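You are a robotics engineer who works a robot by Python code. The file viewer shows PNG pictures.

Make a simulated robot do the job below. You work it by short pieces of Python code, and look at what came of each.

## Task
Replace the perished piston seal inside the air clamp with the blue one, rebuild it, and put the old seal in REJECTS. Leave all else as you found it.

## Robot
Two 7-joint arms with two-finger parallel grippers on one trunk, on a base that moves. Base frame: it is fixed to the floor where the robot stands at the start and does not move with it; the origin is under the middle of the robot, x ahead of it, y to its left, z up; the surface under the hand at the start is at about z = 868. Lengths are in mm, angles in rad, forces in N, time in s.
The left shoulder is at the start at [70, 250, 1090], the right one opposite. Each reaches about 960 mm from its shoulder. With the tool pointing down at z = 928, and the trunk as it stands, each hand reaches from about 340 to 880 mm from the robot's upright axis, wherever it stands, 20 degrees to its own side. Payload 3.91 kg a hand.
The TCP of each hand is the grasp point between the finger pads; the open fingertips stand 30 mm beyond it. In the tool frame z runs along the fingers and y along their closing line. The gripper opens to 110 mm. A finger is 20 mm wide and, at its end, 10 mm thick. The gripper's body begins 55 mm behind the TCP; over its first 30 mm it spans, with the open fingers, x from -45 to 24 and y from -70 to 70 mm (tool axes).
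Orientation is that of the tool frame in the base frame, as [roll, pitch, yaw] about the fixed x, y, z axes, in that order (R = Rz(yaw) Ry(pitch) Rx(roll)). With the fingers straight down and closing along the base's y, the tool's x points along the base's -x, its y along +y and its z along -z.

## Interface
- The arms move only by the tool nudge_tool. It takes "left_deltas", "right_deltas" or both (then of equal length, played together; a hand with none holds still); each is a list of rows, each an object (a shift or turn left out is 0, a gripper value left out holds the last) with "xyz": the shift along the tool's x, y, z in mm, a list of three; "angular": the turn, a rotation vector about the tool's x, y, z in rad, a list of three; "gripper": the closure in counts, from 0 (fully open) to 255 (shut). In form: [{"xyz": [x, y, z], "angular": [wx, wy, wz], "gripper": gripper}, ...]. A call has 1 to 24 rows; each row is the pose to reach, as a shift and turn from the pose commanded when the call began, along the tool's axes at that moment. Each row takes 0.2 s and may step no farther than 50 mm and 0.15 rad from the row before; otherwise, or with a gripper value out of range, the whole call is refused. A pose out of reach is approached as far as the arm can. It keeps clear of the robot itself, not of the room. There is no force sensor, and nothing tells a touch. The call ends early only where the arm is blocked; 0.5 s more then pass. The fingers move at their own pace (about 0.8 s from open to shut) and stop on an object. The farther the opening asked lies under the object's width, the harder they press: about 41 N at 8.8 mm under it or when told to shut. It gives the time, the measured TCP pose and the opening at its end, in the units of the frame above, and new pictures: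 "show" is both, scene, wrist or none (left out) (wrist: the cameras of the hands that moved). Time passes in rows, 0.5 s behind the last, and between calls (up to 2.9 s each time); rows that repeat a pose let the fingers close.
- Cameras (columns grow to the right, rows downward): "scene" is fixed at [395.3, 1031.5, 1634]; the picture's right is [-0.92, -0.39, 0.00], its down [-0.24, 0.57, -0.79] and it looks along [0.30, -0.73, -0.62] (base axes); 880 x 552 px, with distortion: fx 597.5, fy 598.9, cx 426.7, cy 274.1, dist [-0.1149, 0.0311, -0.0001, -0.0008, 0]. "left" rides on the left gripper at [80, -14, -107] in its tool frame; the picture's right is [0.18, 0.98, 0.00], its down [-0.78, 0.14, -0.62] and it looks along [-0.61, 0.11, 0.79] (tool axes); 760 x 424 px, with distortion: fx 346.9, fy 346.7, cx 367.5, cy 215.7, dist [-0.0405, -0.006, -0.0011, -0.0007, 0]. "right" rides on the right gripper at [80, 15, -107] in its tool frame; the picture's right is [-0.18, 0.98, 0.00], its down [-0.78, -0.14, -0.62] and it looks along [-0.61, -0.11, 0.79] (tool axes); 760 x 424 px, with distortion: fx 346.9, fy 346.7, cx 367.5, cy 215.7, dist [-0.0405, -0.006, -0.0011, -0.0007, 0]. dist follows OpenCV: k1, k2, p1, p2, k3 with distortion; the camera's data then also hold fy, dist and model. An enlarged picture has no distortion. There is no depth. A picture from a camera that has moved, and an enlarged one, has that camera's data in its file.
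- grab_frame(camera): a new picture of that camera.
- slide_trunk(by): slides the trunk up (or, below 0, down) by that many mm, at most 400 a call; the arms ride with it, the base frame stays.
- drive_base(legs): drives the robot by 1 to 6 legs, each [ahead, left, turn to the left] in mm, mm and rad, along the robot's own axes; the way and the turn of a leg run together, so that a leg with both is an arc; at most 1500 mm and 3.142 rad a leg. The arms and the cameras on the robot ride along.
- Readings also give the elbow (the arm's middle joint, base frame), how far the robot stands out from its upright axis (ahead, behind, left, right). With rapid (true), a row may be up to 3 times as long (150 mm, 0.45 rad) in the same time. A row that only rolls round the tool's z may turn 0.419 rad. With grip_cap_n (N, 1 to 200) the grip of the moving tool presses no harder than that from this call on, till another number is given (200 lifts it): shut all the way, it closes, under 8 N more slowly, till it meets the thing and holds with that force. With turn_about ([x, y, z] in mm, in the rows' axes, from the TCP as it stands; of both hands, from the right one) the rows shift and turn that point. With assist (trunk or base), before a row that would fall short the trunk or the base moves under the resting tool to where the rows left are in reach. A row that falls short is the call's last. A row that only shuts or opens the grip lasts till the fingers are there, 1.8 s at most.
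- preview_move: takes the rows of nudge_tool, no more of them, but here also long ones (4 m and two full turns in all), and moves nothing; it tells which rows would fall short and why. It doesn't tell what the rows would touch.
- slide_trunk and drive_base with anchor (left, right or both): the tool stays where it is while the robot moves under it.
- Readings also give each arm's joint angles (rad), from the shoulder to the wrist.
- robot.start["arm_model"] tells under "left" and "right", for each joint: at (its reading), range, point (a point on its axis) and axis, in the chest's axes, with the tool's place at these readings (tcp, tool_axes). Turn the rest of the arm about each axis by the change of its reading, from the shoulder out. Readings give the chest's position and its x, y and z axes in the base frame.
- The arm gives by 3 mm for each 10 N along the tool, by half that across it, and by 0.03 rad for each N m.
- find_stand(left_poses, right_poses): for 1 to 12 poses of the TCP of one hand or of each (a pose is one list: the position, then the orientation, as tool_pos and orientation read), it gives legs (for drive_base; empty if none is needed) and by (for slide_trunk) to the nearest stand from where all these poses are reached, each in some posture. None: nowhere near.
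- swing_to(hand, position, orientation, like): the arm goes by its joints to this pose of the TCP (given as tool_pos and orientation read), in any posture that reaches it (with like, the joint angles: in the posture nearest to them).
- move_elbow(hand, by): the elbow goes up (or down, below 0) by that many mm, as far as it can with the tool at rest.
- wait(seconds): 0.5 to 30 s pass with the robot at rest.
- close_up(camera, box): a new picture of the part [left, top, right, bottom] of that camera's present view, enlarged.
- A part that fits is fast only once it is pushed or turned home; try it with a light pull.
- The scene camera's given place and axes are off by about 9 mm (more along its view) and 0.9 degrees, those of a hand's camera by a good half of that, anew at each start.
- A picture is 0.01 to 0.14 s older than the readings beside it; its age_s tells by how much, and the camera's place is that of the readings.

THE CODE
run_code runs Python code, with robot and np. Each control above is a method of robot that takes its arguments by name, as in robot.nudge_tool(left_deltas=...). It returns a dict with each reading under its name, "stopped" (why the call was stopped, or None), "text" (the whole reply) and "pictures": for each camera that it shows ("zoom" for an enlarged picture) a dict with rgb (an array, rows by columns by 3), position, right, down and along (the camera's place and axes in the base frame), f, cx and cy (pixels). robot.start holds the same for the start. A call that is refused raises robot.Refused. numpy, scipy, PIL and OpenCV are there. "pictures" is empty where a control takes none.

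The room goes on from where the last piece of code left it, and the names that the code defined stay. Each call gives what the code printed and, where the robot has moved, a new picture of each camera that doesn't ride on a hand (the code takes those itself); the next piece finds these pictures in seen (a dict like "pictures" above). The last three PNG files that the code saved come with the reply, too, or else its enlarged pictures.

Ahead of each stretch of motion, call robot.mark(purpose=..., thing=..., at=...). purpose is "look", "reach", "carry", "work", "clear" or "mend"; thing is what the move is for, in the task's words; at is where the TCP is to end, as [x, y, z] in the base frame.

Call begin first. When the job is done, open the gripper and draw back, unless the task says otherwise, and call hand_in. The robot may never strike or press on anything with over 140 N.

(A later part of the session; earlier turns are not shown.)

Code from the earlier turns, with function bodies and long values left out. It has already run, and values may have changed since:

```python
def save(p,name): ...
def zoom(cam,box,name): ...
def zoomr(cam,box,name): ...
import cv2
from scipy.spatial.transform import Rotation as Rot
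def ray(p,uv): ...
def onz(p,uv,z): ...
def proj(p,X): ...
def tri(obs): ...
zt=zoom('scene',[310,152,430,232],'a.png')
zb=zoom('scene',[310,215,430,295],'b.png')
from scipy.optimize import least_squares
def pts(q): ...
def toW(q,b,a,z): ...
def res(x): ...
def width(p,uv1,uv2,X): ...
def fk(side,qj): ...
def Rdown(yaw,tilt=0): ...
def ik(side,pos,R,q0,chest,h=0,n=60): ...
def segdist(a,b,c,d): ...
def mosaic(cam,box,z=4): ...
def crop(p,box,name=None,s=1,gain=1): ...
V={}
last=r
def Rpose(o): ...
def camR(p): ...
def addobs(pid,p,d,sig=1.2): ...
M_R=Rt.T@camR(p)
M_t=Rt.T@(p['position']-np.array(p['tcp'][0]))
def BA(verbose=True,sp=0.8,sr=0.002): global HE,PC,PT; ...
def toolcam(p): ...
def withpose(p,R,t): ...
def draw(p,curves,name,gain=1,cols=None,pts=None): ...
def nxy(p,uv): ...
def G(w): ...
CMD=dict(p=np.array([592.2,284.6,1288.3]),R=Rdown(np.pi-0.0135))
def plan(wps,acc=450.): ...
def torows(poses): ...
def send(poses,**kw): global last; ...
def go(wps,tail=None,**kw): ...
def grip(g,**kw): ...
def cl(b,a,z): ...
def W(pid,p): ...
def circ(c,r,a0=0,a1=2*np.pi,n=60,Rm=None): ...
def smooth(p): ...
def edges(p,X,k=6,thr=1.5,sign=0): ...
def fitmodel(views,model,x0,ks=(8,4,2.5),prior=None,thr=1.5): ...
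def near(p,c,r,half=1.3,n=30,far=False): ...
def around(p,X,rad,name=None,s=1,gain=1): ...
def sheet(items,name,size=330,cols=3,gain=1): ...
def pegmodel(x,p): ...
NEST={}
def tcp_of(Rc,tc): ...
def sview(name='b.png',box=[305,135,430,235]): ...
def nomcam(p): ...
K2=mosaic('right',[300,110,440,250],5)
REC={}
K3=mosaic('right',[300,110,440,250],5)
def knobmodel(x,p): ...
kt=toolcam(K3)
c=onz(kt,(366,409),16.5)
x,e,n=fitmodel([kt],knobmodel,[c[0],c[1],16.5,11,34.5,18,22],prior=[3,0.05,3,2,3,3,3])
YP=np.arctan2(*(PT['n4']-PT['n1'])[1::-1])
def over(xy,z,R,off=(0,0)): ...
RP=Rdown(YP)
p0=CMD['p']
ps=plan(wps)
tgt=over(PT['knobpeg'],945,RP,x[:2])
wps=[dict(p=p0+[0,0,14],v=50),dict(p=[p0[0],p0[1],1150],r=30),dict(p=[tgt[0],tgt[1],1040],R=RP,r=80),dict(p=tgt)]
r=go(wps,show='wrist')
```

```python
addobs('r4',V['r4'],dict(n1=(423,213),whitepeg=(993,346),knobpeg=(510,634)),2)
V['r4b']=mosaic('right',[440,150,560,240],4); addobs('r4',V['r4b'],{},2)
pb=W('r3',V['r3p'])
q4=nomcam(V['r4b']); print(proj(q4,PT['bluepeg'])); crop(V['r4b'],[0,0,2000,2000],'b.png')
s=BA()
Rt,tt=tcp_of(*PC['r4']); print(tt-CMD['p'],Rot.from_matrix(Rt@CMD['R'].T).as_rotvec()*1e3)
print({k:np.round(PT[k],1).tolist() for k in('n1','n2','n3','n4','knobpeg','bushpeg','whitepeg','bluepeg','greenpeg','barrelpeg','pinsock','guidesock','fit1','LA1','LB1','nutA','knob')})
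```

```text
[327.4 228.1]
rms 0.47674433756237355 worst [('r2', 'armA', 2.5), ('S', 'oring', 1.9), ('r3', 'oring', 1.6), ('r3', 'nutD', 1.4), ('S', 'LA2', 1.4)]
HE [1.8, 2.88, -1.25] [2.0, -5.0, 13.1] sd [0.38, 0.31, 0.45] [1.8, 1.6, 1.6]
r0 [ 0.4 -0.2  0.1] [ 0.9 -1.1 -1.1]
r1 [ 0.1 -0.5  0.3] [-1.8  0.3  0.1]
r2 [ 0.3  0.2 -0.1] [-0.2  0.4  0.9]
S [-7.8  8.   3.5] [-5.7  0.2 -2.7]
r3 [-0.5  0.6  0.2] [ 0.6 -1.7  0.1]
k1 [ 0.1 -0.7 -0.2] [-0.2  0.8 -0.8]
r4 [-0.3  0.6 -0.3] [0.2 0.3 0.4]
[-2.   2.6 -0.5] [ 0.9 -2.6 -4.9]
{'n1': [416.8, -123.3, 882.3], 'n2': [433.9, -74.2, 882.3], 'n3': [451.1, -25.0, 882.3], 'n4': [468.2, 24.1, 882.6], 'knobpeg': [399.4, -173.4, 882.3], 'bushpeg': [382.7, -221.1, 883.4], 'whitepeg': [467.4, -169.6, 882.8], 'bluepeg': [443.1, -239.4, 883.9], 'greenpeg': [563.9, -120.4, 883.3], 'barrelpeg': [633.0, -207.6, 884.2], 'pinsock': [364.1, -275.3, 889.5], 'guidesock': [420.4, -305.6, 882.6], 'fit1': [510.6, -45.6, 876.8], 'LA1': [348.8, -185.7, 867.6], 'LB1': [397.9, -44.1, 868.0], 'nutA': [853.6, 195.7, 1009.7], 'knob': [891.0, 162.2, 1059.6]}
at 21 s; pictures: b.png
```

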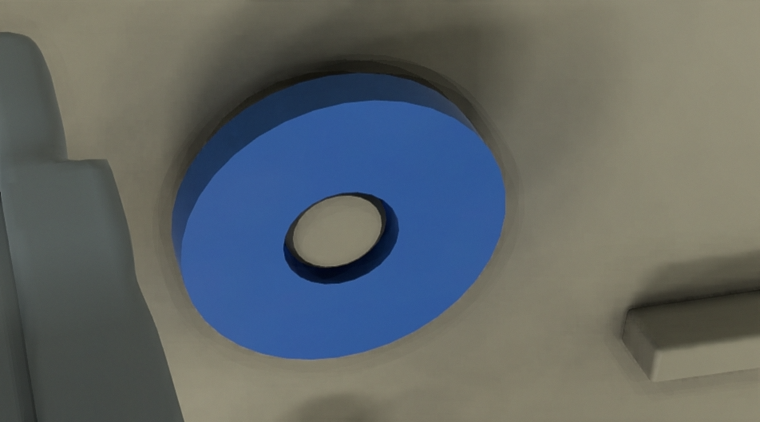

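```python
addobs('r4',V['r4b'],dict(bluepeg=(337,232)),2); s=BA(False)
VW=[W('r0',V['r0']),W('r1',V['r1']),W('S',V['s2']),W('r2',V['r2p']),W('r3',V['r3p']),W('r4',V['r4'])]
def vis(p,c): 
    u=proj(p,c); H,Wd=p['rgb'].shape[:2]; return 10<u[0]<Wd-10 and 10<u[1]<H-10 and (np.array(c)-p['position'])@p['along']>0
items=[]
for nm,rp,rb in(('knobpeg',5.3,8),('bushpeg',7.5,10),('n1',2.3,4.9),('n2',2.3,4.9),('n3',2.3,4.9),('n4',2.3,4.9),('greenpeg',7.6,23.9),('whitepeg',7.6,17.5),('orangepeg',7.6,15.5),('pistonpeg',7,19),('barrelpeg',24.5,27),('oring',23.5,26)):
    c=PT[nm]; vs=[p for p in VW if vis(p,c)]
    x,e,n=fitmodel(vs,pegmodel,[c[0],c[1],c[2]-0.4,rp,c[2]-5.3,rb,c[2]-15.3],ks=(5,3,2),prior=[1,1,1,3,1,3,1]); NEST[nm]=x; print(nm,np.round(x,2).tolist(),round(e,2),n)
    if nm in('bushpeg','whitepeg','orangepeg','pistonpeg','barrelpeg','oring'): items+=[(p,c-[0,0,6],rb+9,pegmodel(x,p)) for p in VW[:3]]
def sockmodel(x,p): return [circ((x[0],x[1],x[2]),x[3],n=30),near(p,(x[0],x[1],x[2]),x[4],1.5),near(p,(x[0],x[1],x[5]),x[4],1.3)]
for nm,ri,ro in(('pinsock',5,9.5),('guidesock',5,9.5),('fit1',4.5,9),('fit2',4.5,9)):
    c=PT[nm]; vs=[p for p in VW if vis(p,c)]
    x,e,n=fitmodel(vs,sockmodel,[c[0],c[1],c[2],ri,ro,867.6],ks=(5,3,2),prior=[1,1,1,3,3,1]); NEST[nm]=x; print(nm,np.round(x,2).tolist(),round(e,2),n)
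    if 'sock' in nm: items+=[(p,c-[0,0,6],ro+14,sockmodel(x,p)) for p in VW[:3]]
sheet(items,'a.png',size=230,cols=6)
```

```text
knobpeg [399.71, -173.38, 882.24, 5.41, 877.25, 8.02, 867.32] 0.24 363
bushpeg [382.79, -221.45, 882.27, 7.62, 877.27, 10.12, 867.31] 0.25 275
n1 [417.11, -123.27, 882.68, 2.48, 877.65, 4.96, 867.83] 0.38 455
n2 [434.04, -74.01, 882.58, 2.35, 877.62, 4.87, 867.68] 0.23 362
n3 [451.15, -24.87, 882.52, 2.32, 877.58, 4.86, 867.64] 0.24 366
n4 [468.24, 24.26, 882.55, 2.34, 877.54, 4.84, 867.62] 0.22 365
greenpeg [564.05, -120.35, 882.83, 7.58, 877.78, 23.78, 867.83] 0.26 452
whitepeg [467.67, -169.38, 882.9, 7.67, 877.89, 16.91, 867.98] 0.27 533
orangepeg [489.91, -105.16, 882.71, 7.57, 877.7, 14.85, 867.74] 0.24 450
pistonpeg [598.12, -312.29, 881.9, 7.54, 877.98, 19.18, 868.04] 0.26 364
barrelpeg [634.23, -208.29, 882.94, 24.03, 878.21, 26.64, 868.15] 0.27 359
oring [592.0, -40.02, 882.76, 23.98, 877.75, 26.48, 867.8] 0.28 440
pinsock [364.14, -275.48, 889.18, 4.71, 8.94, 867.14] 0.25 246
guidesock [420.45, -305.71, 882.24, 4.68, 8.97, 867.27] 0.26 276
fit1 [510.65, -45.63, 876.79, 4.66, 8.91, 867.77] 0.24 438
fit2 [527.71, 3.48, 876.69, 4.66, 8.88, 867.67] 0.25 399
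at 21 s; pictures: a.png
```

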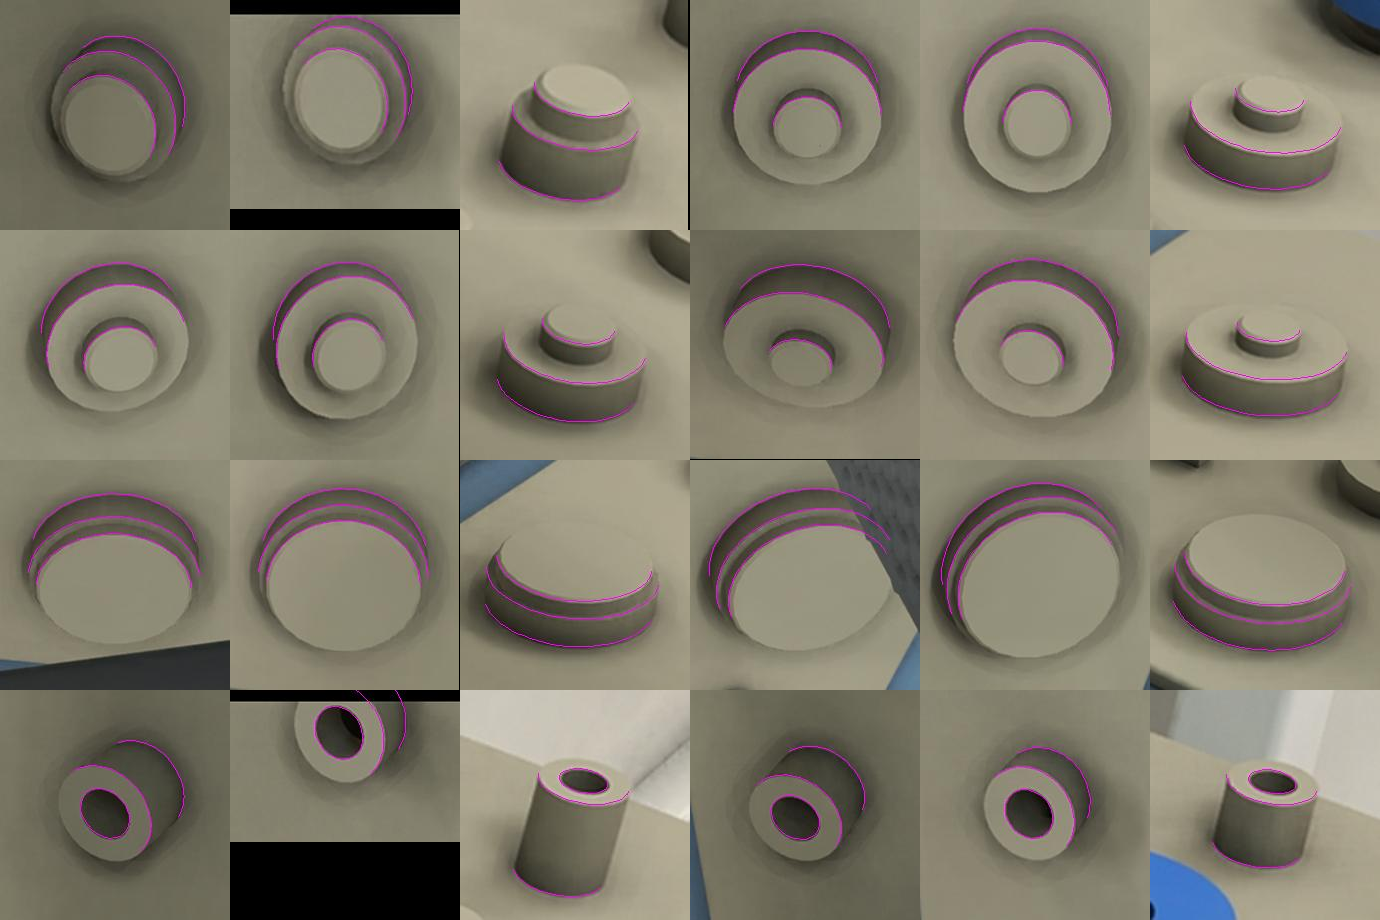

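```python
OCC={}   # nests that are covered by a part
HELD=[]  # tool-frame shapes: ('cyl',x,y,z0,z1,r) or ('box',lo,hi)
SOLID=[] # world cylinders that hide things: (x,y,z0,z1,r)
def hidden(X,Rt,tt,w):
    Xt=(X-tt)@Rt; c=M_t+HE[:3]; s=np.linspace(0.15,0.985,140)[None,:,None]; Q=c+(Xt[:,None]-c)*s
    x,y,z=Q[...,0],Q[...,1],Q[...,2]
    h=(np.abs(x)<11.5)&(np.abs(y)>w/2-1.5)&(np.abs(y)<w/2+np.where(z>2,12.5,17))&(z<31.5)&(z>-60)
    h|=(x<26)&(x>-45)&(np.abs(y)<72)&(z<-53)
    for S in HELD:
        if S[0]=='cyl': h|=((x-S[1])**2+(y-S[2])**2<(S[5]+1)**2)&(z>S[3]-1)&(z<S[4]+1)
        else: h|=np.all((Q>np.array(S[1])-1)&(Q<np.array(S[2])+1),axis=-1)
    Qw=Q@Rt.T+tt
    for S in SOLID: h|=((Qw[...,0]-S[0])**2+(Qw[...,1]-S[1])**2<S[4]**2)&(Qw[...,2]>S[2])&(Qw[...,2]<S[3])
    return h.any(1)
def platecurves(p):
    out=[]
    for k,x in NEST.items():
        if k in OCC: continue
        if not vis(p,(x[0],x[1],872)): continue
        out+=(pegmodel(x,p) if len(x)==7 else sockmodel(x,p))
    return out
def camof(p,Rt,tt):
    return withpose(p,Rt@M_R@Rot.from_rotvec(HE[3:]).as_matrix(),tt+Rt@(M_t+HE[:3]))
def locate(p,curves,name=None,ks=(14,7,3.5,2.5),gain=1.2,sp=1.5,sr=0.003,init=None,s_out=None):
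    k=nomcam(p); R0,t0=tcp_of(camR(k),k['position']); w=last['right_width']
    t0=(t0+np.array(last['right_tool_pos']))/2; R0=Rot.from_matrix([R0,Rpose(last['right_orientation'])]).mean().as_matrix()
    smooth(p); pose=lambda x:(Rot.from_rotvec(x[3:]).as_matrix()@R0,t0+x[:3])
    C=curves(camof(p,R0,t0)); x=np.zeros(6) if init is None else np.array(init,float); Xall=np.concatenate(C)
    hid=hidden(Xall,R0,t0,w)
    # coarse search in the picture plane
    if init is None:
        im=smooth(p); gx=cv2.Sobel(im,cv2.CV_32F,1,0)/8; gy=cv2.Sobel(im,cv2.CV_32F,0,1)/8
        c0=camof(p,R0,t0); uv=proj(c0,Xall); tg=np.concatenate([np.gradient(proj(c0,X),axis=0) for X in C]); nr=np.stack([tg[:,1],-tg[:,0]],1); nr/=np.linalg.norm(nr,axis=1)[:,None]
        H,Wd=im.shape[:2]; best=(-1,0,0); M=int(p['f']/55)
        m=~hid&(uv[:,0]>M)&(uv[:,0]<Wd-M-1)&(uv[:,1]>M)&(uv[:,1]<H-M-1); U=np.round(uv[m]).astype(int); N=nr[m]
        for dx in range(-M,M+1,2):
            for dy in range(-M,M+1,2):
                g=np.abs(gx[U[:,1]+dy,U[:,0]+dx]*N[:,:1]+gy[U[:,1]+dy,U[:,0]+dx]*N[:,1:]).mean(1); sc=np.minimum(g,4).sum()
                if sc>best[0]: best=(sc,dx,dy)
        x=least_squares(lambda y:np.r_[(proj(camof(p,*pose(y)),Xall[m])-uv[m]-best[1:]).ravel()/np.sqrt(m.sum())/2,y[:3]/sp,y[3:]/sr],x,x_scale=[1,1,1,.002,.002,.002]).x; ks=ks[1:]
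    for kk in ks:
        c=camof(p,*pose(x)); E=[edges(c,X,kk) for X in C]; e=np.concatenate([a[0] for a in E]); nr=np.concatenate([a[1] for a in E]); ok=np.concatenate([a[2] for a in E])&~hid
        def res(y):
            r=((proj(camof(p,*pose(y)),Xall[ok])-e[ok])*nr[ok]).sum(1); f=max(0.7,kk/4)
            return np.r_[np.sign(r)*f*np.sqrt(np.log1p((r/f)**2))/2,y[:3]/sp,y[3:]/sr]
        s=least_squares(res,x,x_scale=[1,1,1,.002,.002,.002]); x=s.x
    Rt,tt=pose(x); c=camof(p,Rt,tt); r=((proj(c,Xall[ok])-e[ok])*nr[ok]).sum(1)
    print('locate: n',ok.sum(),'of',(~hid).sum(),'med',round(float(np.median(np.abs(r))),2),'vs reading',x[:3],x[3:]*1e3,'| vs cmd',np.round(tt-CMD['p'],2).tolist(),Rot.from_matrix(Rt@CMD['R'].T).as_rotvec()*1e3)
    if name:
        cs=[];i=0
        for X in C:
            m=~hid[i:i+len(X)]; i+=len(X)
            for seg in np.split(np.arange(len(X)),np.where(np.diff(m))[0]+1):
                if m[seg[0]] and len(seg)>1: cs.append(X[seg])
        so=s_out or min(1,1000/max(c['rgb'].shape[:2])); draw(crop(c,[0,0,9999,9999],s=so),cs,name,gain=gain)
    return Rt,tt
HELD[:]=[('cyl',-0.15,0,16,34,13)]
Rt,tt=locate(V['r4'],platecurves,'a.png')
print('knob bottom',tt+Rt@np.array([-0.15,0,34]),NEST['knobpeg'][:2])
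```

```text
locate: n 268 of 269 med 0.25 vs reading [0.3 0.9 0. ] [ 0.6 -2.7 -1.3] | vs cmd [-2.15, 2.73, -0.2] [ 1.2 -3.4 -5.8]
knob bottom [ 397.  -170.1  910.8] [ 399.7 -173.4]
at 21 s; pictures: a.png
```

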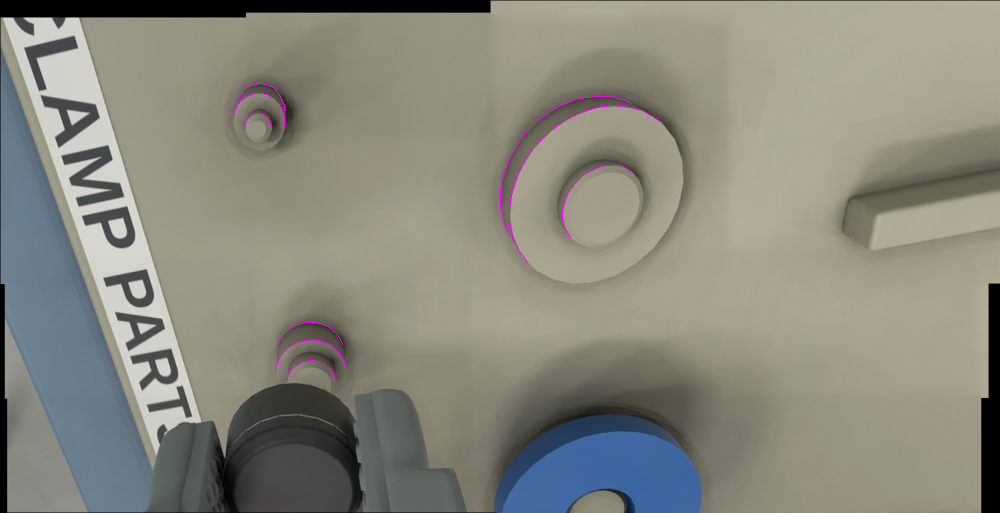

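```python
CMD['R']=Rot.from_euler('z',-0.004).as_matrix()@CMD['R']; CMD['p']=tt.copy()
def seat(nm): x=NEST[nm]; return np.array([x[0],x[1],x[4] if len(x)==7 else x[2]])
def tcpfor(X,tool,R): return np.array(X,float)-R@np.array(tool,float)
tg=tcpfor(seat('knobpeg'),(-0.15,0,34),RP)
r=go([dict(p=tg+[0,0,16],R=RP,v=70,r=6),dict(p=tg+[0,0,0.2],v=25)])
Pq=mosaic('right',[300,0,560,220],3); Rt,tt=locate(Pq,platecurves,'a.png'); print(tt+Rt@np.array([-0.15,0,34]),seat('knobpeg'))
z=zoom('scene',[600,190,665,235],'b.png')
```

```text
[6 rows] t=22.1 cmd=[ 399.8 -173.2  911.4] err=[ 0.6 -0.9 -0.1] rot=[ 3.1  5.9 -1.7] w=25.0 q=[1.57, 2.1, -2.12, 2.06, -1.85, 1.09, -1.22] chestz=1289.5
locate: n 180 of 180 med 0.23 vs reading [0.5 0.6 0.6] [-0.5 -1.3 -3.8] | vs cmd [1.06, -0.58, 0.49] [ 3.   2.9 -7.1]
[ 400.7 -173.9  877.9] [ 399.7 -173.4  877.2]
at 22 s; pictures: scene, a.png, b.png
```

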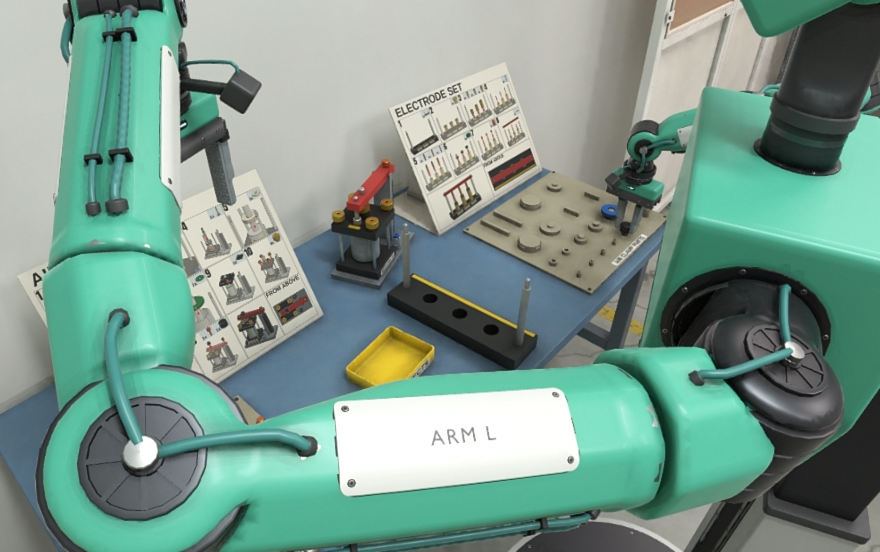

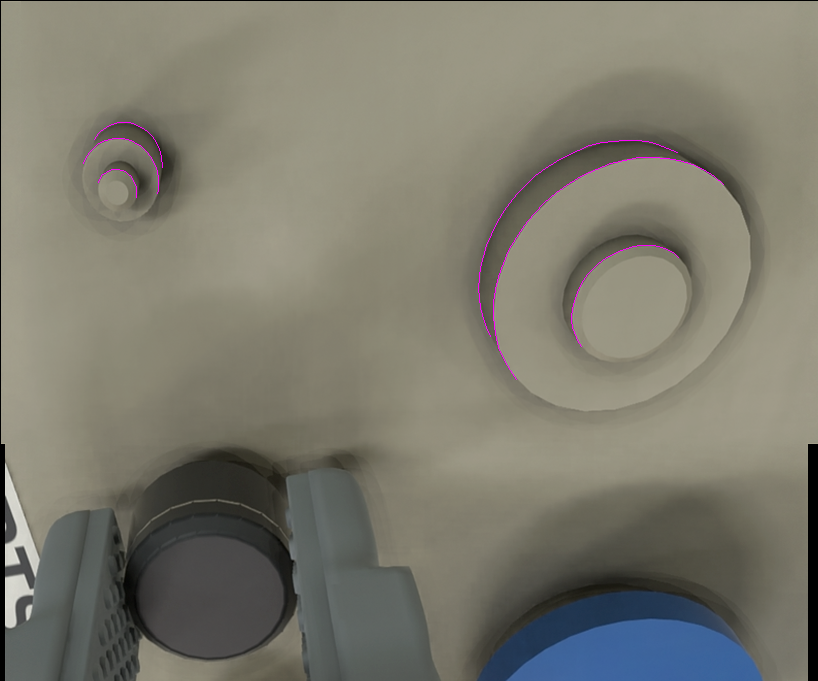

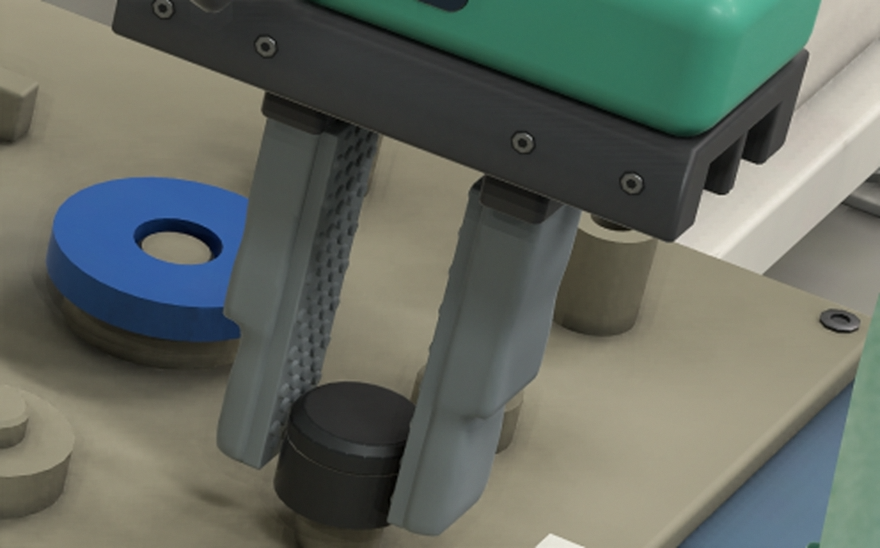

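```python
REC['knob']['nest']=dict(p=CMD['p'].copy(),R=CMD['R'].copy()); OCC['knobpeg']=1; HELD[:]=[]
CMD['p']=CMD['p']+(tt-CMD['p'])*0.7
for k in('nutA','nutB','nutC','nutD','guide','knob','armA','armB','armC','hA','hB'): print(k,PT[k])
C0=(PT['nutA']+PT['nutB']+PT['nutC']+PT['nutD'])[:2]/4
d=(PT['nutC']-PT['nutA']+PT['nutD']-PT['nutB']); e=(PT['nutA']-PT['nutB']+PT['nutC']-PT['nutD']); TH=(np.arctan2(d[1],d[0])+np.arctan2(-e[0],e[1]))/2; YC=np.pi/2+TH; RC=Rdown(YC); print(C0,TH,np.linalg.norm(d)/4,np.linalg.norm(e)/4)
def tocl(X): X=np.array(X,float); d=X[:2]-C0; return np.array([np.cos(TH)*d[0]+np.sin(TH)*d[1],-np.sin(TH)*d[0]+np.cos(TH)*d[1],X[2]])
o,dd=ray(W('S',zt),(546,61)); bdir=np.array([np.cos(TH),np.sin(TH),0]); X=o+dd*((cl(0,0,0)-o)@bdir)/(dd@bdir); print('pin top',X,tocl(X))
robot.mark(purpose='clear',thing='black knob of the air clamp',at=(CMD['p']+[0,0,30]).tolist())
p0=CMD['p'].copy(); tg=cl(0,tocl(X)[1],1118)
def release_go(w,wps,**kw):
    return send([(CMD['p'],CMD['R'],G(w))]+plan(wps),**kw)
send([(CMD['p'],CMD['R'],G(38))])
robot.mark(purpose='reach',thing='orange pin of the air clamp',at=cl(0,tocl(X)[1],1076).tolist())
r=go([dict(p=[p0[0],p0[1],1040],r=70),dict(p=[tg[0]-60,tg[1]+20,1175],R=RC,r=60,g=G(32)),dict(p=tg+[0,0,22],r=14),dict(p=tg,v=60)],show='wrist'); save(r['pictures']['right'],'a.png')
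V['r5']=mosaic('right',[280,0,460,200],4); crop(V['r5'],[0,0,3000,3000],'b.png',gain=1.2); z=zoom('scene',[600,190,665,235],'c.png')
```

```text
nutA [ 853.6  195.7 1009.7]
nutB [ 857.1  123.6 1009.8]
nutC [ 925.4  199.2 1010.1]
nutD [ 929.2  128.2 1011.1]
guide [ 889.6  188.2 1049. ]
knob [ 891.   162.2 1059.7]
armA [ 875.3  200.5 1041.3]
armB [ 883.3   30.1 1042.1]
armC [ 903.   202.  1041.6]
hA [841.3 207.  990.2]
hB [845.6 112.  989.9]
[891.3 161.7] 0.05375849310848144 36.010520520961464 35.83030846736402
pin top [ 897.8   41.7 1054.3] [   0.  -120.1 1054.3]
[1 rows] t=22.7 cmd=[ 400.5 -173.6  911.8] err=[ 1.4 -1.7  0. ] rot=[4.7 7.5 6.3] w=38.1 q=[1.57, 2.1, -2.12, 2.06, -1.85, 1.09, -1.23] chestz=1288.9
[19 rows] t=27.5 cmd=[ 897.8   41.7 1118. ] err=[-0.6  0.3 -0.8] rot=[4.9 1.9 2.4] w=31.9 q=[1.61, 0.83, -1.59, 1.27, -1.55, 1.59, -1.2] chestz=1292.6
at 28 s; pictures: scene, a.png, b.png, c.png
```

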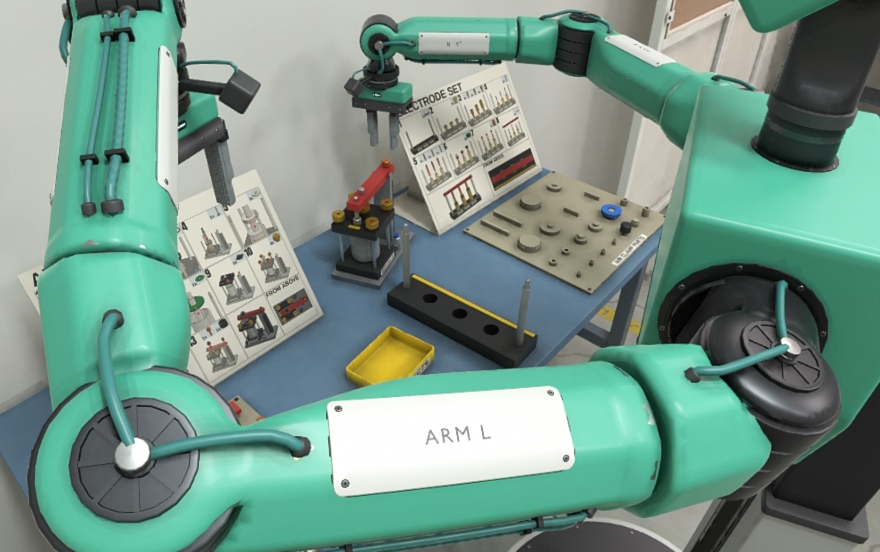

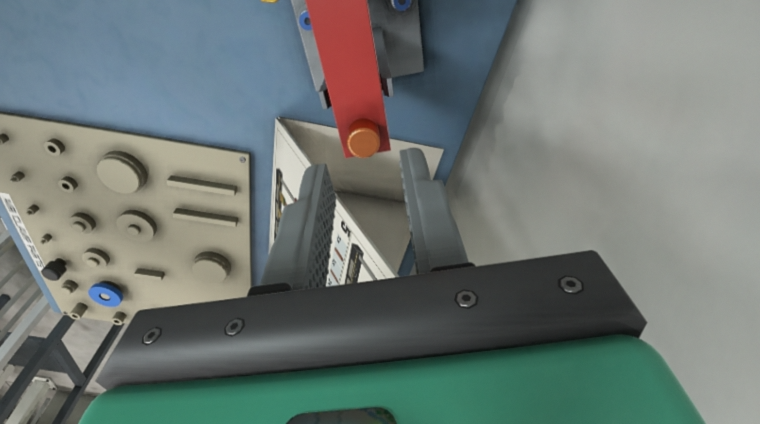

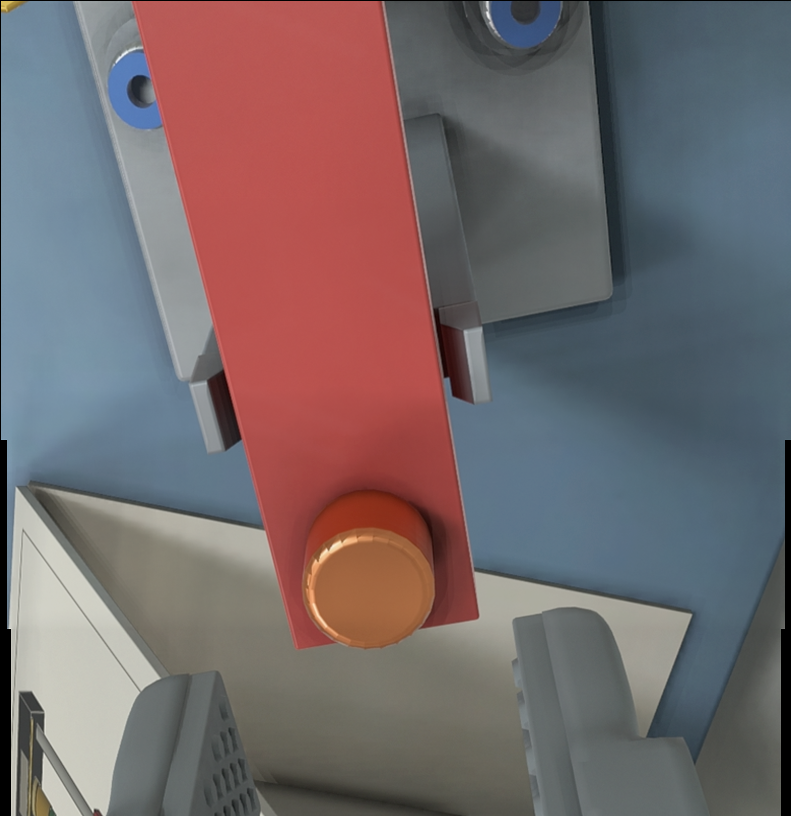

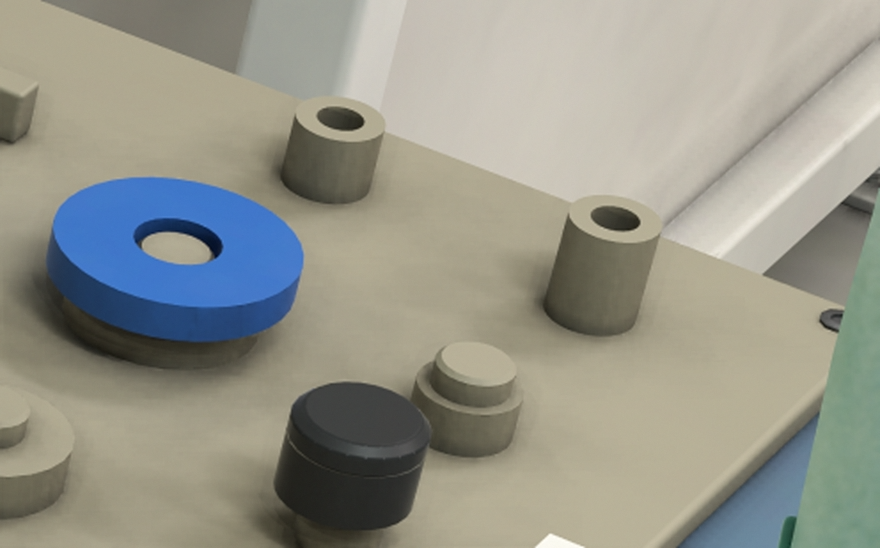

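```python
V['r5p']=mosaic('right',[0,120,260,310],4)
Rt,tt=locate(V['r5p'],platecurves,'c.png')
k=camof(V['r5'],Rt,tt)
print(tri([(k,(369,588)),(W('S',zt),(546,61))]), tri([(k,(142,90)),(W('S',zb),(621,134))]),PT['fitting'])
def headmodel(x,p): return [near(p,(x[0],x[1],x[2]-0.7),x[3],1.6,far=True),near(p,(x[0],x[1],x[4]),x[3],1.2)]
c=onz(k,(369,588),1054)
x,e,n=fitmodel([k,W('S',zt)],headmodel,[c[0],c[1],1054,9,1042]); print(np.round(x,2).tolist(),e,n,tocl(x[:3]))
sheet([(p,c,20,headmodel(x,p)) for p in (k,W('S',zt))],'a.png',size=450,cols=2)
for uv in((297,649),(479,617)): print(tocl(onz(k,uv,1042)))
for uv in((191,383),(208,451),(466,330),(474,404)): print(tocl(onz(k,uv,1043)))
```

```text
locate: n 1070 of 1134 med 0.25 vs reading [ 0.5 -0.   1.3] [ 0.3 -5.3 -1.2] | vs cmd [0.22, 0.69, 0.98] [ 5.2 -4.7 -0.8]
(array([ 896.8,   43.2, 1055.3]), [0.1932196879639212, 0.19321968796398806]) (array([856. ,  87.5, 908.2]), [0.047235053596936014, 0.04723505359669318]) [856.1  87.2 908. ]
[896.91, 42.71, 1055.83, 8.62, 1041.4] 0.5108086262466803 120 [  -0.8 -119.1 1055.8]
[ -14.9 -132.7 1042. ]
[  12.7 -132.7 1042. ]
[ -19.5  -91.2 1043. ]
[ -19.8 -100.5 1043. ]
[  17.1  -91.5 1043. ]
[  16.7 -101.1 1043. ]
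at 28 s; pictures: c.png, a.png
```

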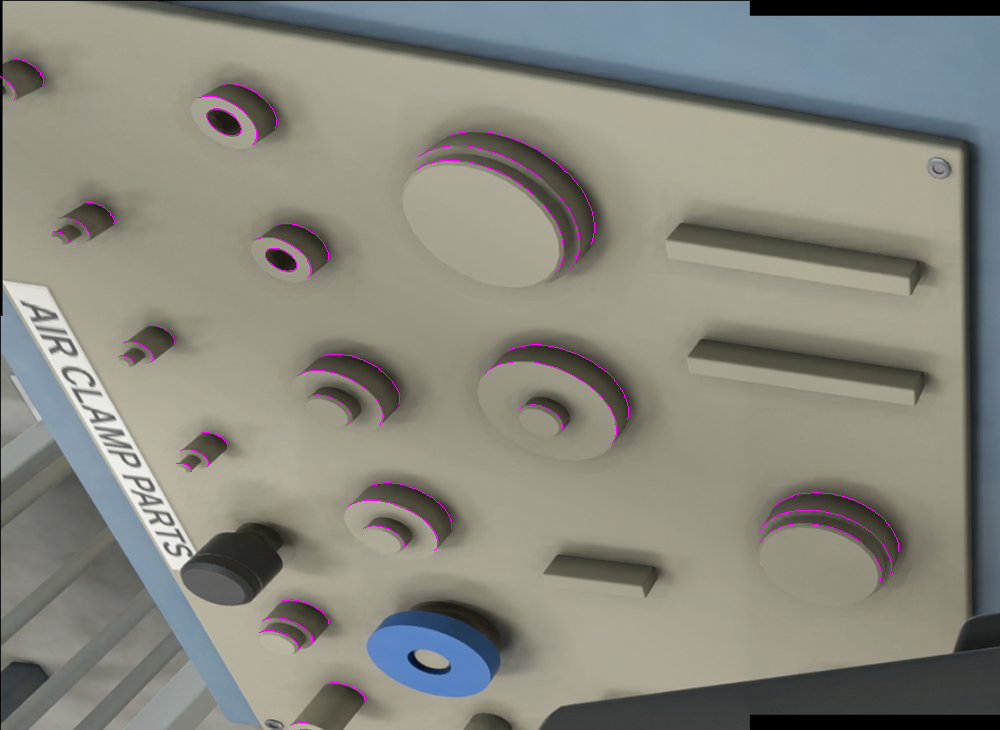

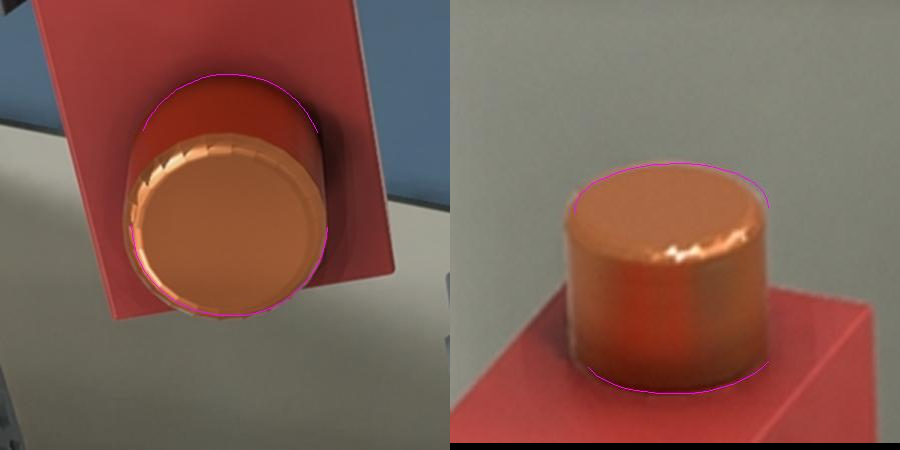

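```python
def autoobs(pid,p,Rt,tt,names,sig=1.0):
    c=camof(p,Rt,tt); addobs(pid,p,{n:proj(c,PT[n]) for n in names if vis(c,PT[n]) and not hidden(PT[n][None],Rt,tt,last['right_width'])[0]},sig)
autoobs('r5',V['r5p'],Rt,tt,['n1','n2','n3','fit1','fit2','oring','greenpeg','orangepeg','whitepeg','barrelpeg','bushpeg'])
addobs('r5',V['r5'],dict(fitting=(142,90),pintop=(369,588)),1.5); addobs('S',zt,dict(pintop=(546,61)),1.5)
CMD['p']=tt.copy()
tg=np.array([896.9,43.0,1075.7])
r=go([dict(p=tg+[0,0,20],v=90,r=8),dict(p=tg,v=60)],tail=255)
Pg=mosaic('right',[310,120,430,190],6); crop(Pg,[0,0,3000,3000],'a.png',gain=1.2)
REC['pin']=dict(p=CMD['p'].copy(),R=CMD['R'].copy(),pic=Pg,w=r['right_width'])
assert 15.5<r['right_width']<18.5
robot.mark(purpose='work',thing='orange pin of the air clamp',at=(tg+[0,0,34]).tolist())
r=go([dict(p=tg+[0,0,8],v=20),dict(p=tg+[0,0,34],v=50)])
Pg2=mosaic('right',[290,60,450,215],5); crop(Pg2,[0,0,3000,3000],'b.png',gain=1.2); sk=sview('c.png',[345,130,425,185])
```

```text
[5 rows] t=29.2 cmd=[ 896.9   43.  1075.7] err=[-1.3 -0.2 -3.2] rot=[4.8 3.9 2.5] w=16.2 q=[1.54, 0.83, -1.6, 1.27, -1.57, 1.52, -1.2] chestz=1292.6
[6 rows] t=30.7 cmd=[ 896.9   43.  1109.7] err=[-0.9 -0.4 -2.1] rot=[-0.2  3.6  1.4] w=16.2 q=[1.59, 0.83, -1.58, 1.28, -1.56, 1.58, -1.19] chestz=1292.6
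at 31 s; pictures: scene, a.png, b.png, c.png
```

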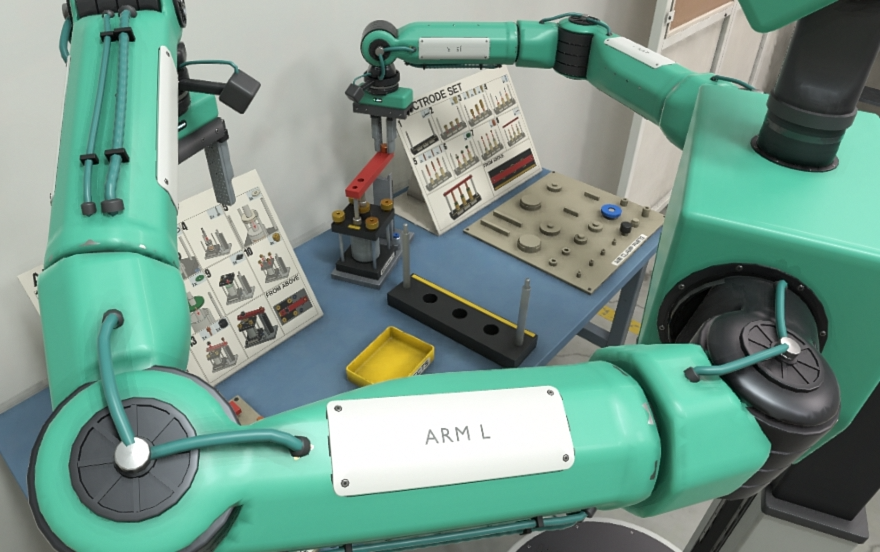

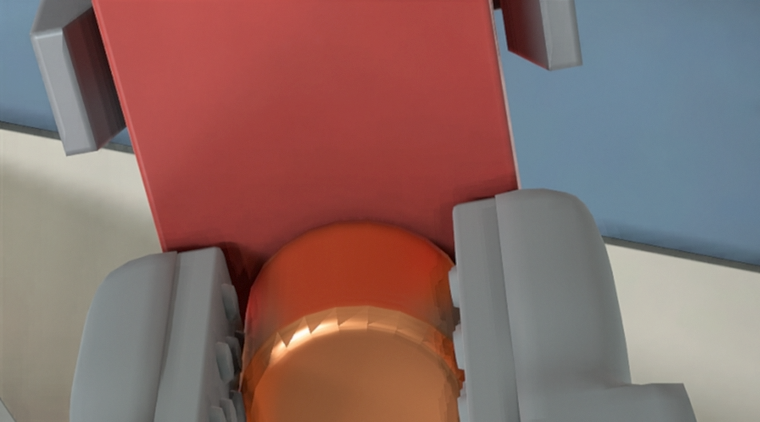

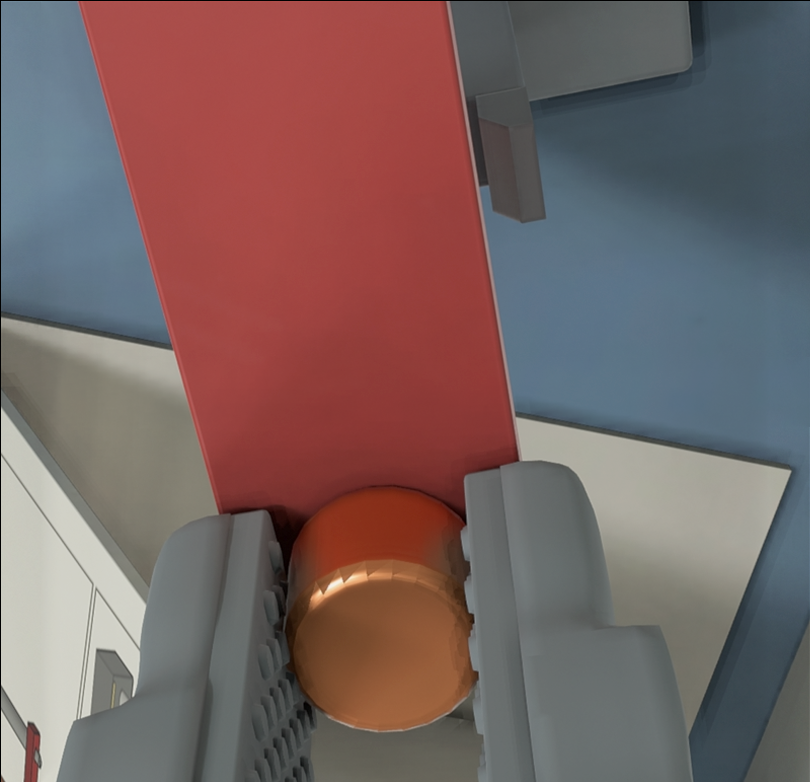

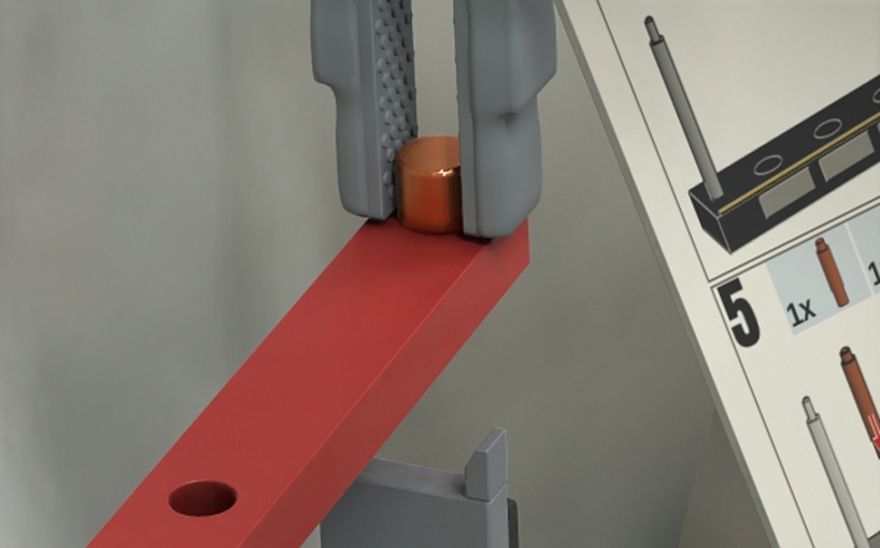

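```python
sk=sview('a.png',[325,130,425,230]); p=robot.grab_frame(camera='right')['pictures']['right']; save(p,'b.png')
sS=W('S',sk)
up=np.array([0,0,32.])
draw(sS,[[PT['armA']+up,PT['armC']+up,PT['armC']+PT['armB']-PT['armA']+up,PT['armB']+up,PT['armA']+up,PT['armA0']+up,PT['armB0']+up,PT['armB']+up]],'c.png')
```

```text
at 31 s; pictures: a.png, b.png, c.png
```

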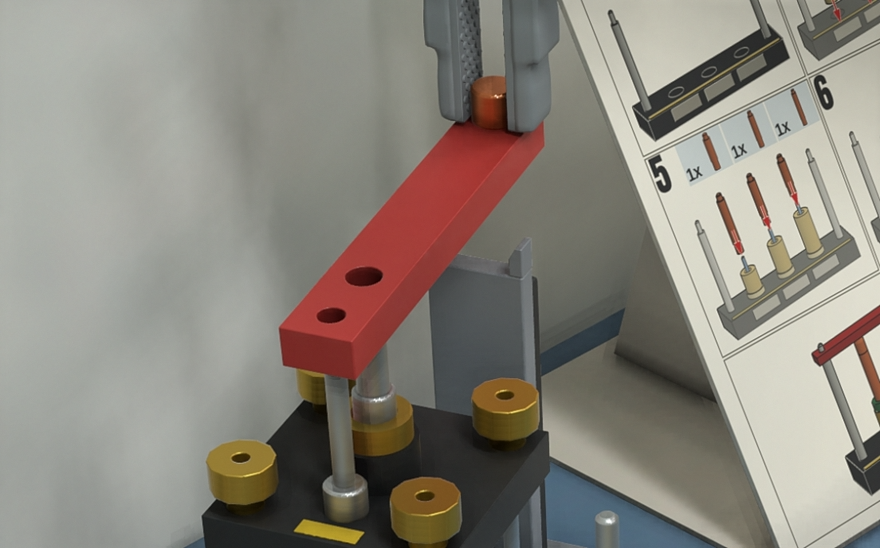

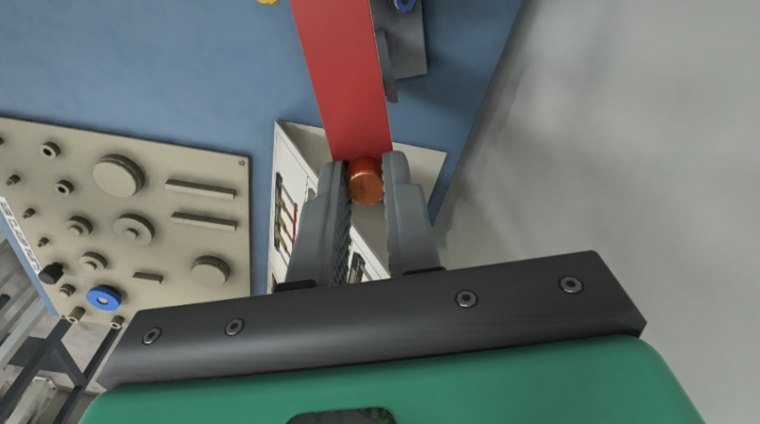

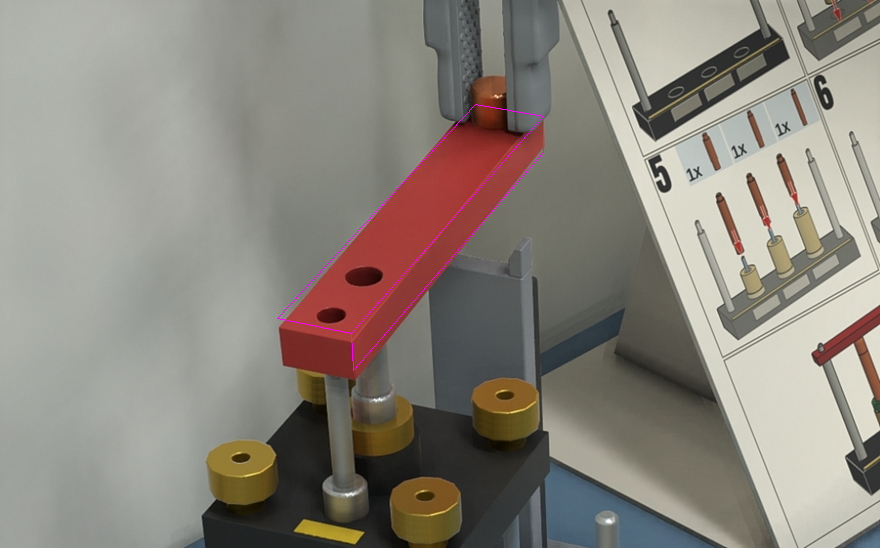

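```python
Ph=mosaic('right',[0,120,260,310],3); HELD[:]=[('cyl',0,0,18,32,9)]
Rt,tt=locate(Ph,platecurves)
Pa=mosaic('right',[270,0,450,200],4); ka=camof(Pa,Rt,tt)
def line(a,b,n=25): return np.linspace(a,b,n)
def armpose(x): return Rot.from_euler('z',TH+x[3]).as_matrix()@Rot.from_rotvec([x[4],x[5],0]).as_matrix(),cl(x[0],x[1],x[2])
def armmodel(x,p):
    R,t=armpose(x); f=lambda X:np.array(X,float)@R.T+t; w=14;a0=39.5;a1=-132.5
    if p['cam']=='scene': C=[line((w,a0,0),(w,-90,0)),line((-w,a0,0),(-w,-100,0)),line((-w,a0,-15),(-w,-125,-15)),line((-w+1,a0,0),(w-1,a0,0)),line((-w+1,a0,-15),(w-1,a0,-15)),line((w,a0,-1),(w,a0,-14),8),circ((0,0,0),7.2,n=30),circ((0,26,0),5.3,n=30)]
    else: C=[line((w,-50,0),(w,-108,0)),line((-w,-50,0),(-w,-108,0))]
    return [f(X) for X in C]
sS['cam']='scene'
x,e,n=fitmodel([ka,sS],armmodel,[0,0,1070,0,-0.01,0],ks=(10,5,2.5),prior=[3,0.3,5,0.02,0.03,0.01]); print(np.round(x,3).tolist(),e,n)
draw(sS,armmodel(x,sS),'a.png'); draw(ka,armmodel(x,ka),'b.png')
R,t=armpose(x); print('rod hole bottom',tocl(t+R@[0,0,-15]),'guide hole',tocl(t+R@[0,26,-15]),'guide',tocl(PT['guide']),'knob',tocl(PT['knob']))
```

```text
locate: n 993 of 1022 med 0.24 vs reading [ 0.3 -0.5  0.8] [ 1.5 -3.7 -1. ] | vs cmd [-0.14, -0.48, -0.9] [ 2.1 -2.7 -1.1]
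[-0.483, 0.981, 1071.929, -0.004, -0.037, 0.001] 0.22635149768366786 248
rod hole bottom [  -0.5    0.4 1056.9] guide hole [  -0.4   26.4 1056. ] guide [  -0.3   26.6 1049. ] knob [  -0.3    0.5 1059.7]
at 31 s; pictures: a.png, b.png
```

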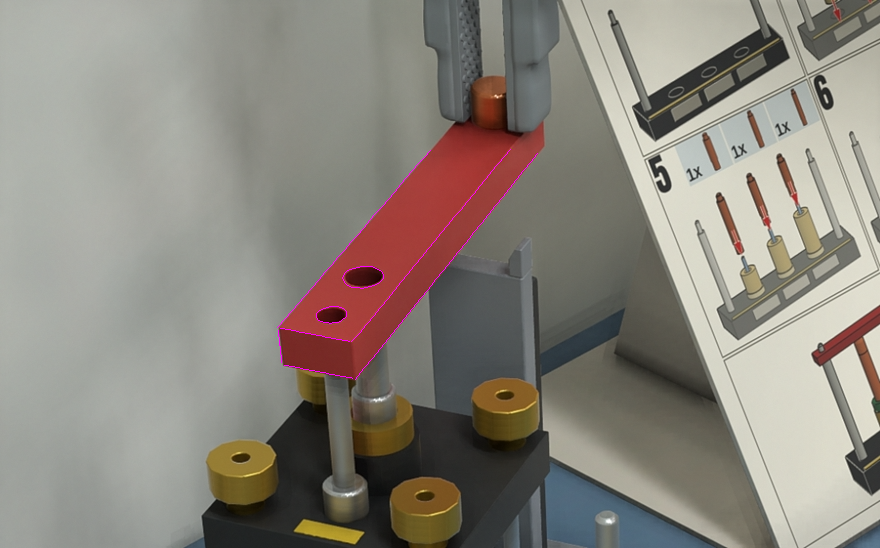

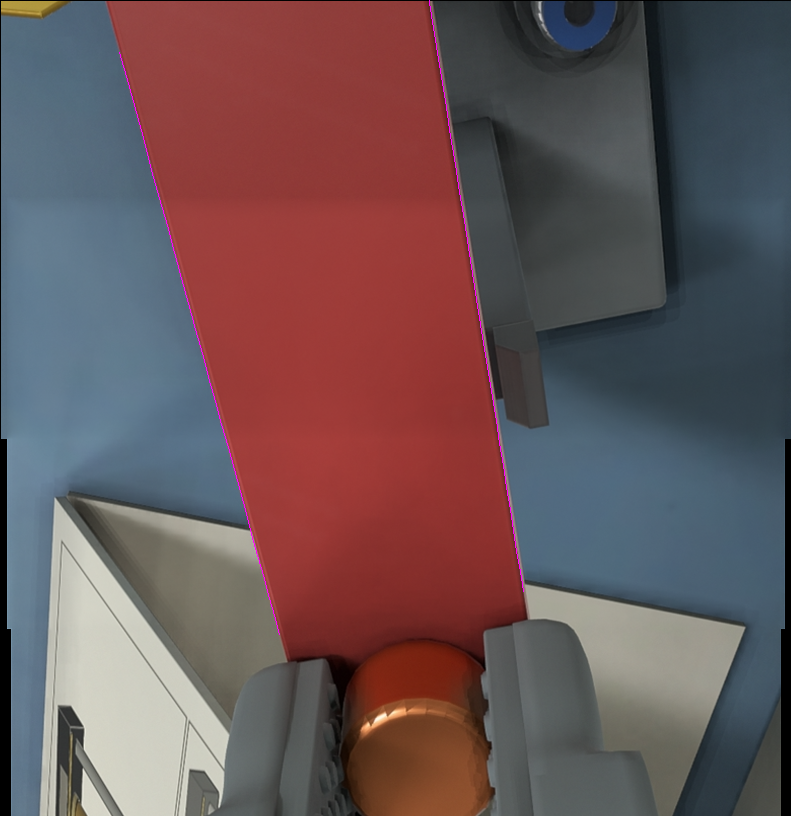

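```python
robot.mark(purpose='mend',thing='red arm of the air clamp',at=REC['pin']['p'].tolist())
r=go([dict(p=REC['pin']['p']+[0,0,0.3],v=28)])
sk=W('S',sview('c.png',[325,130,425,230])); sk['cam']='scene'
x,e,n=fitmodel([sk],armmodel,[0,0,1041.7,0,0,0],ks=(10,5,2.5),prior=[1,0.3,2,0.01,0.02,0.005]); print(np.round(x,3).tolist(),e,n); draw(sk,armmodel(x,sk),'c.png')
```

```text
[7 rows] t=32.7 cmd=[ 896.9   43.  1076. ] err=[-1.8  0.3 -1.6] rot=[1.8 3.7 1.4] w=16.2 q=[1.54, 0.83, -1.59, 1.27, -1.58, 1.53, -1.19] chestz=1292.6
[0.272, 0.079, 1041.381, -0.015, -0.028, 0.001] 0.2527919280159667 194
at 33 s; pictures: scene, c.png
```

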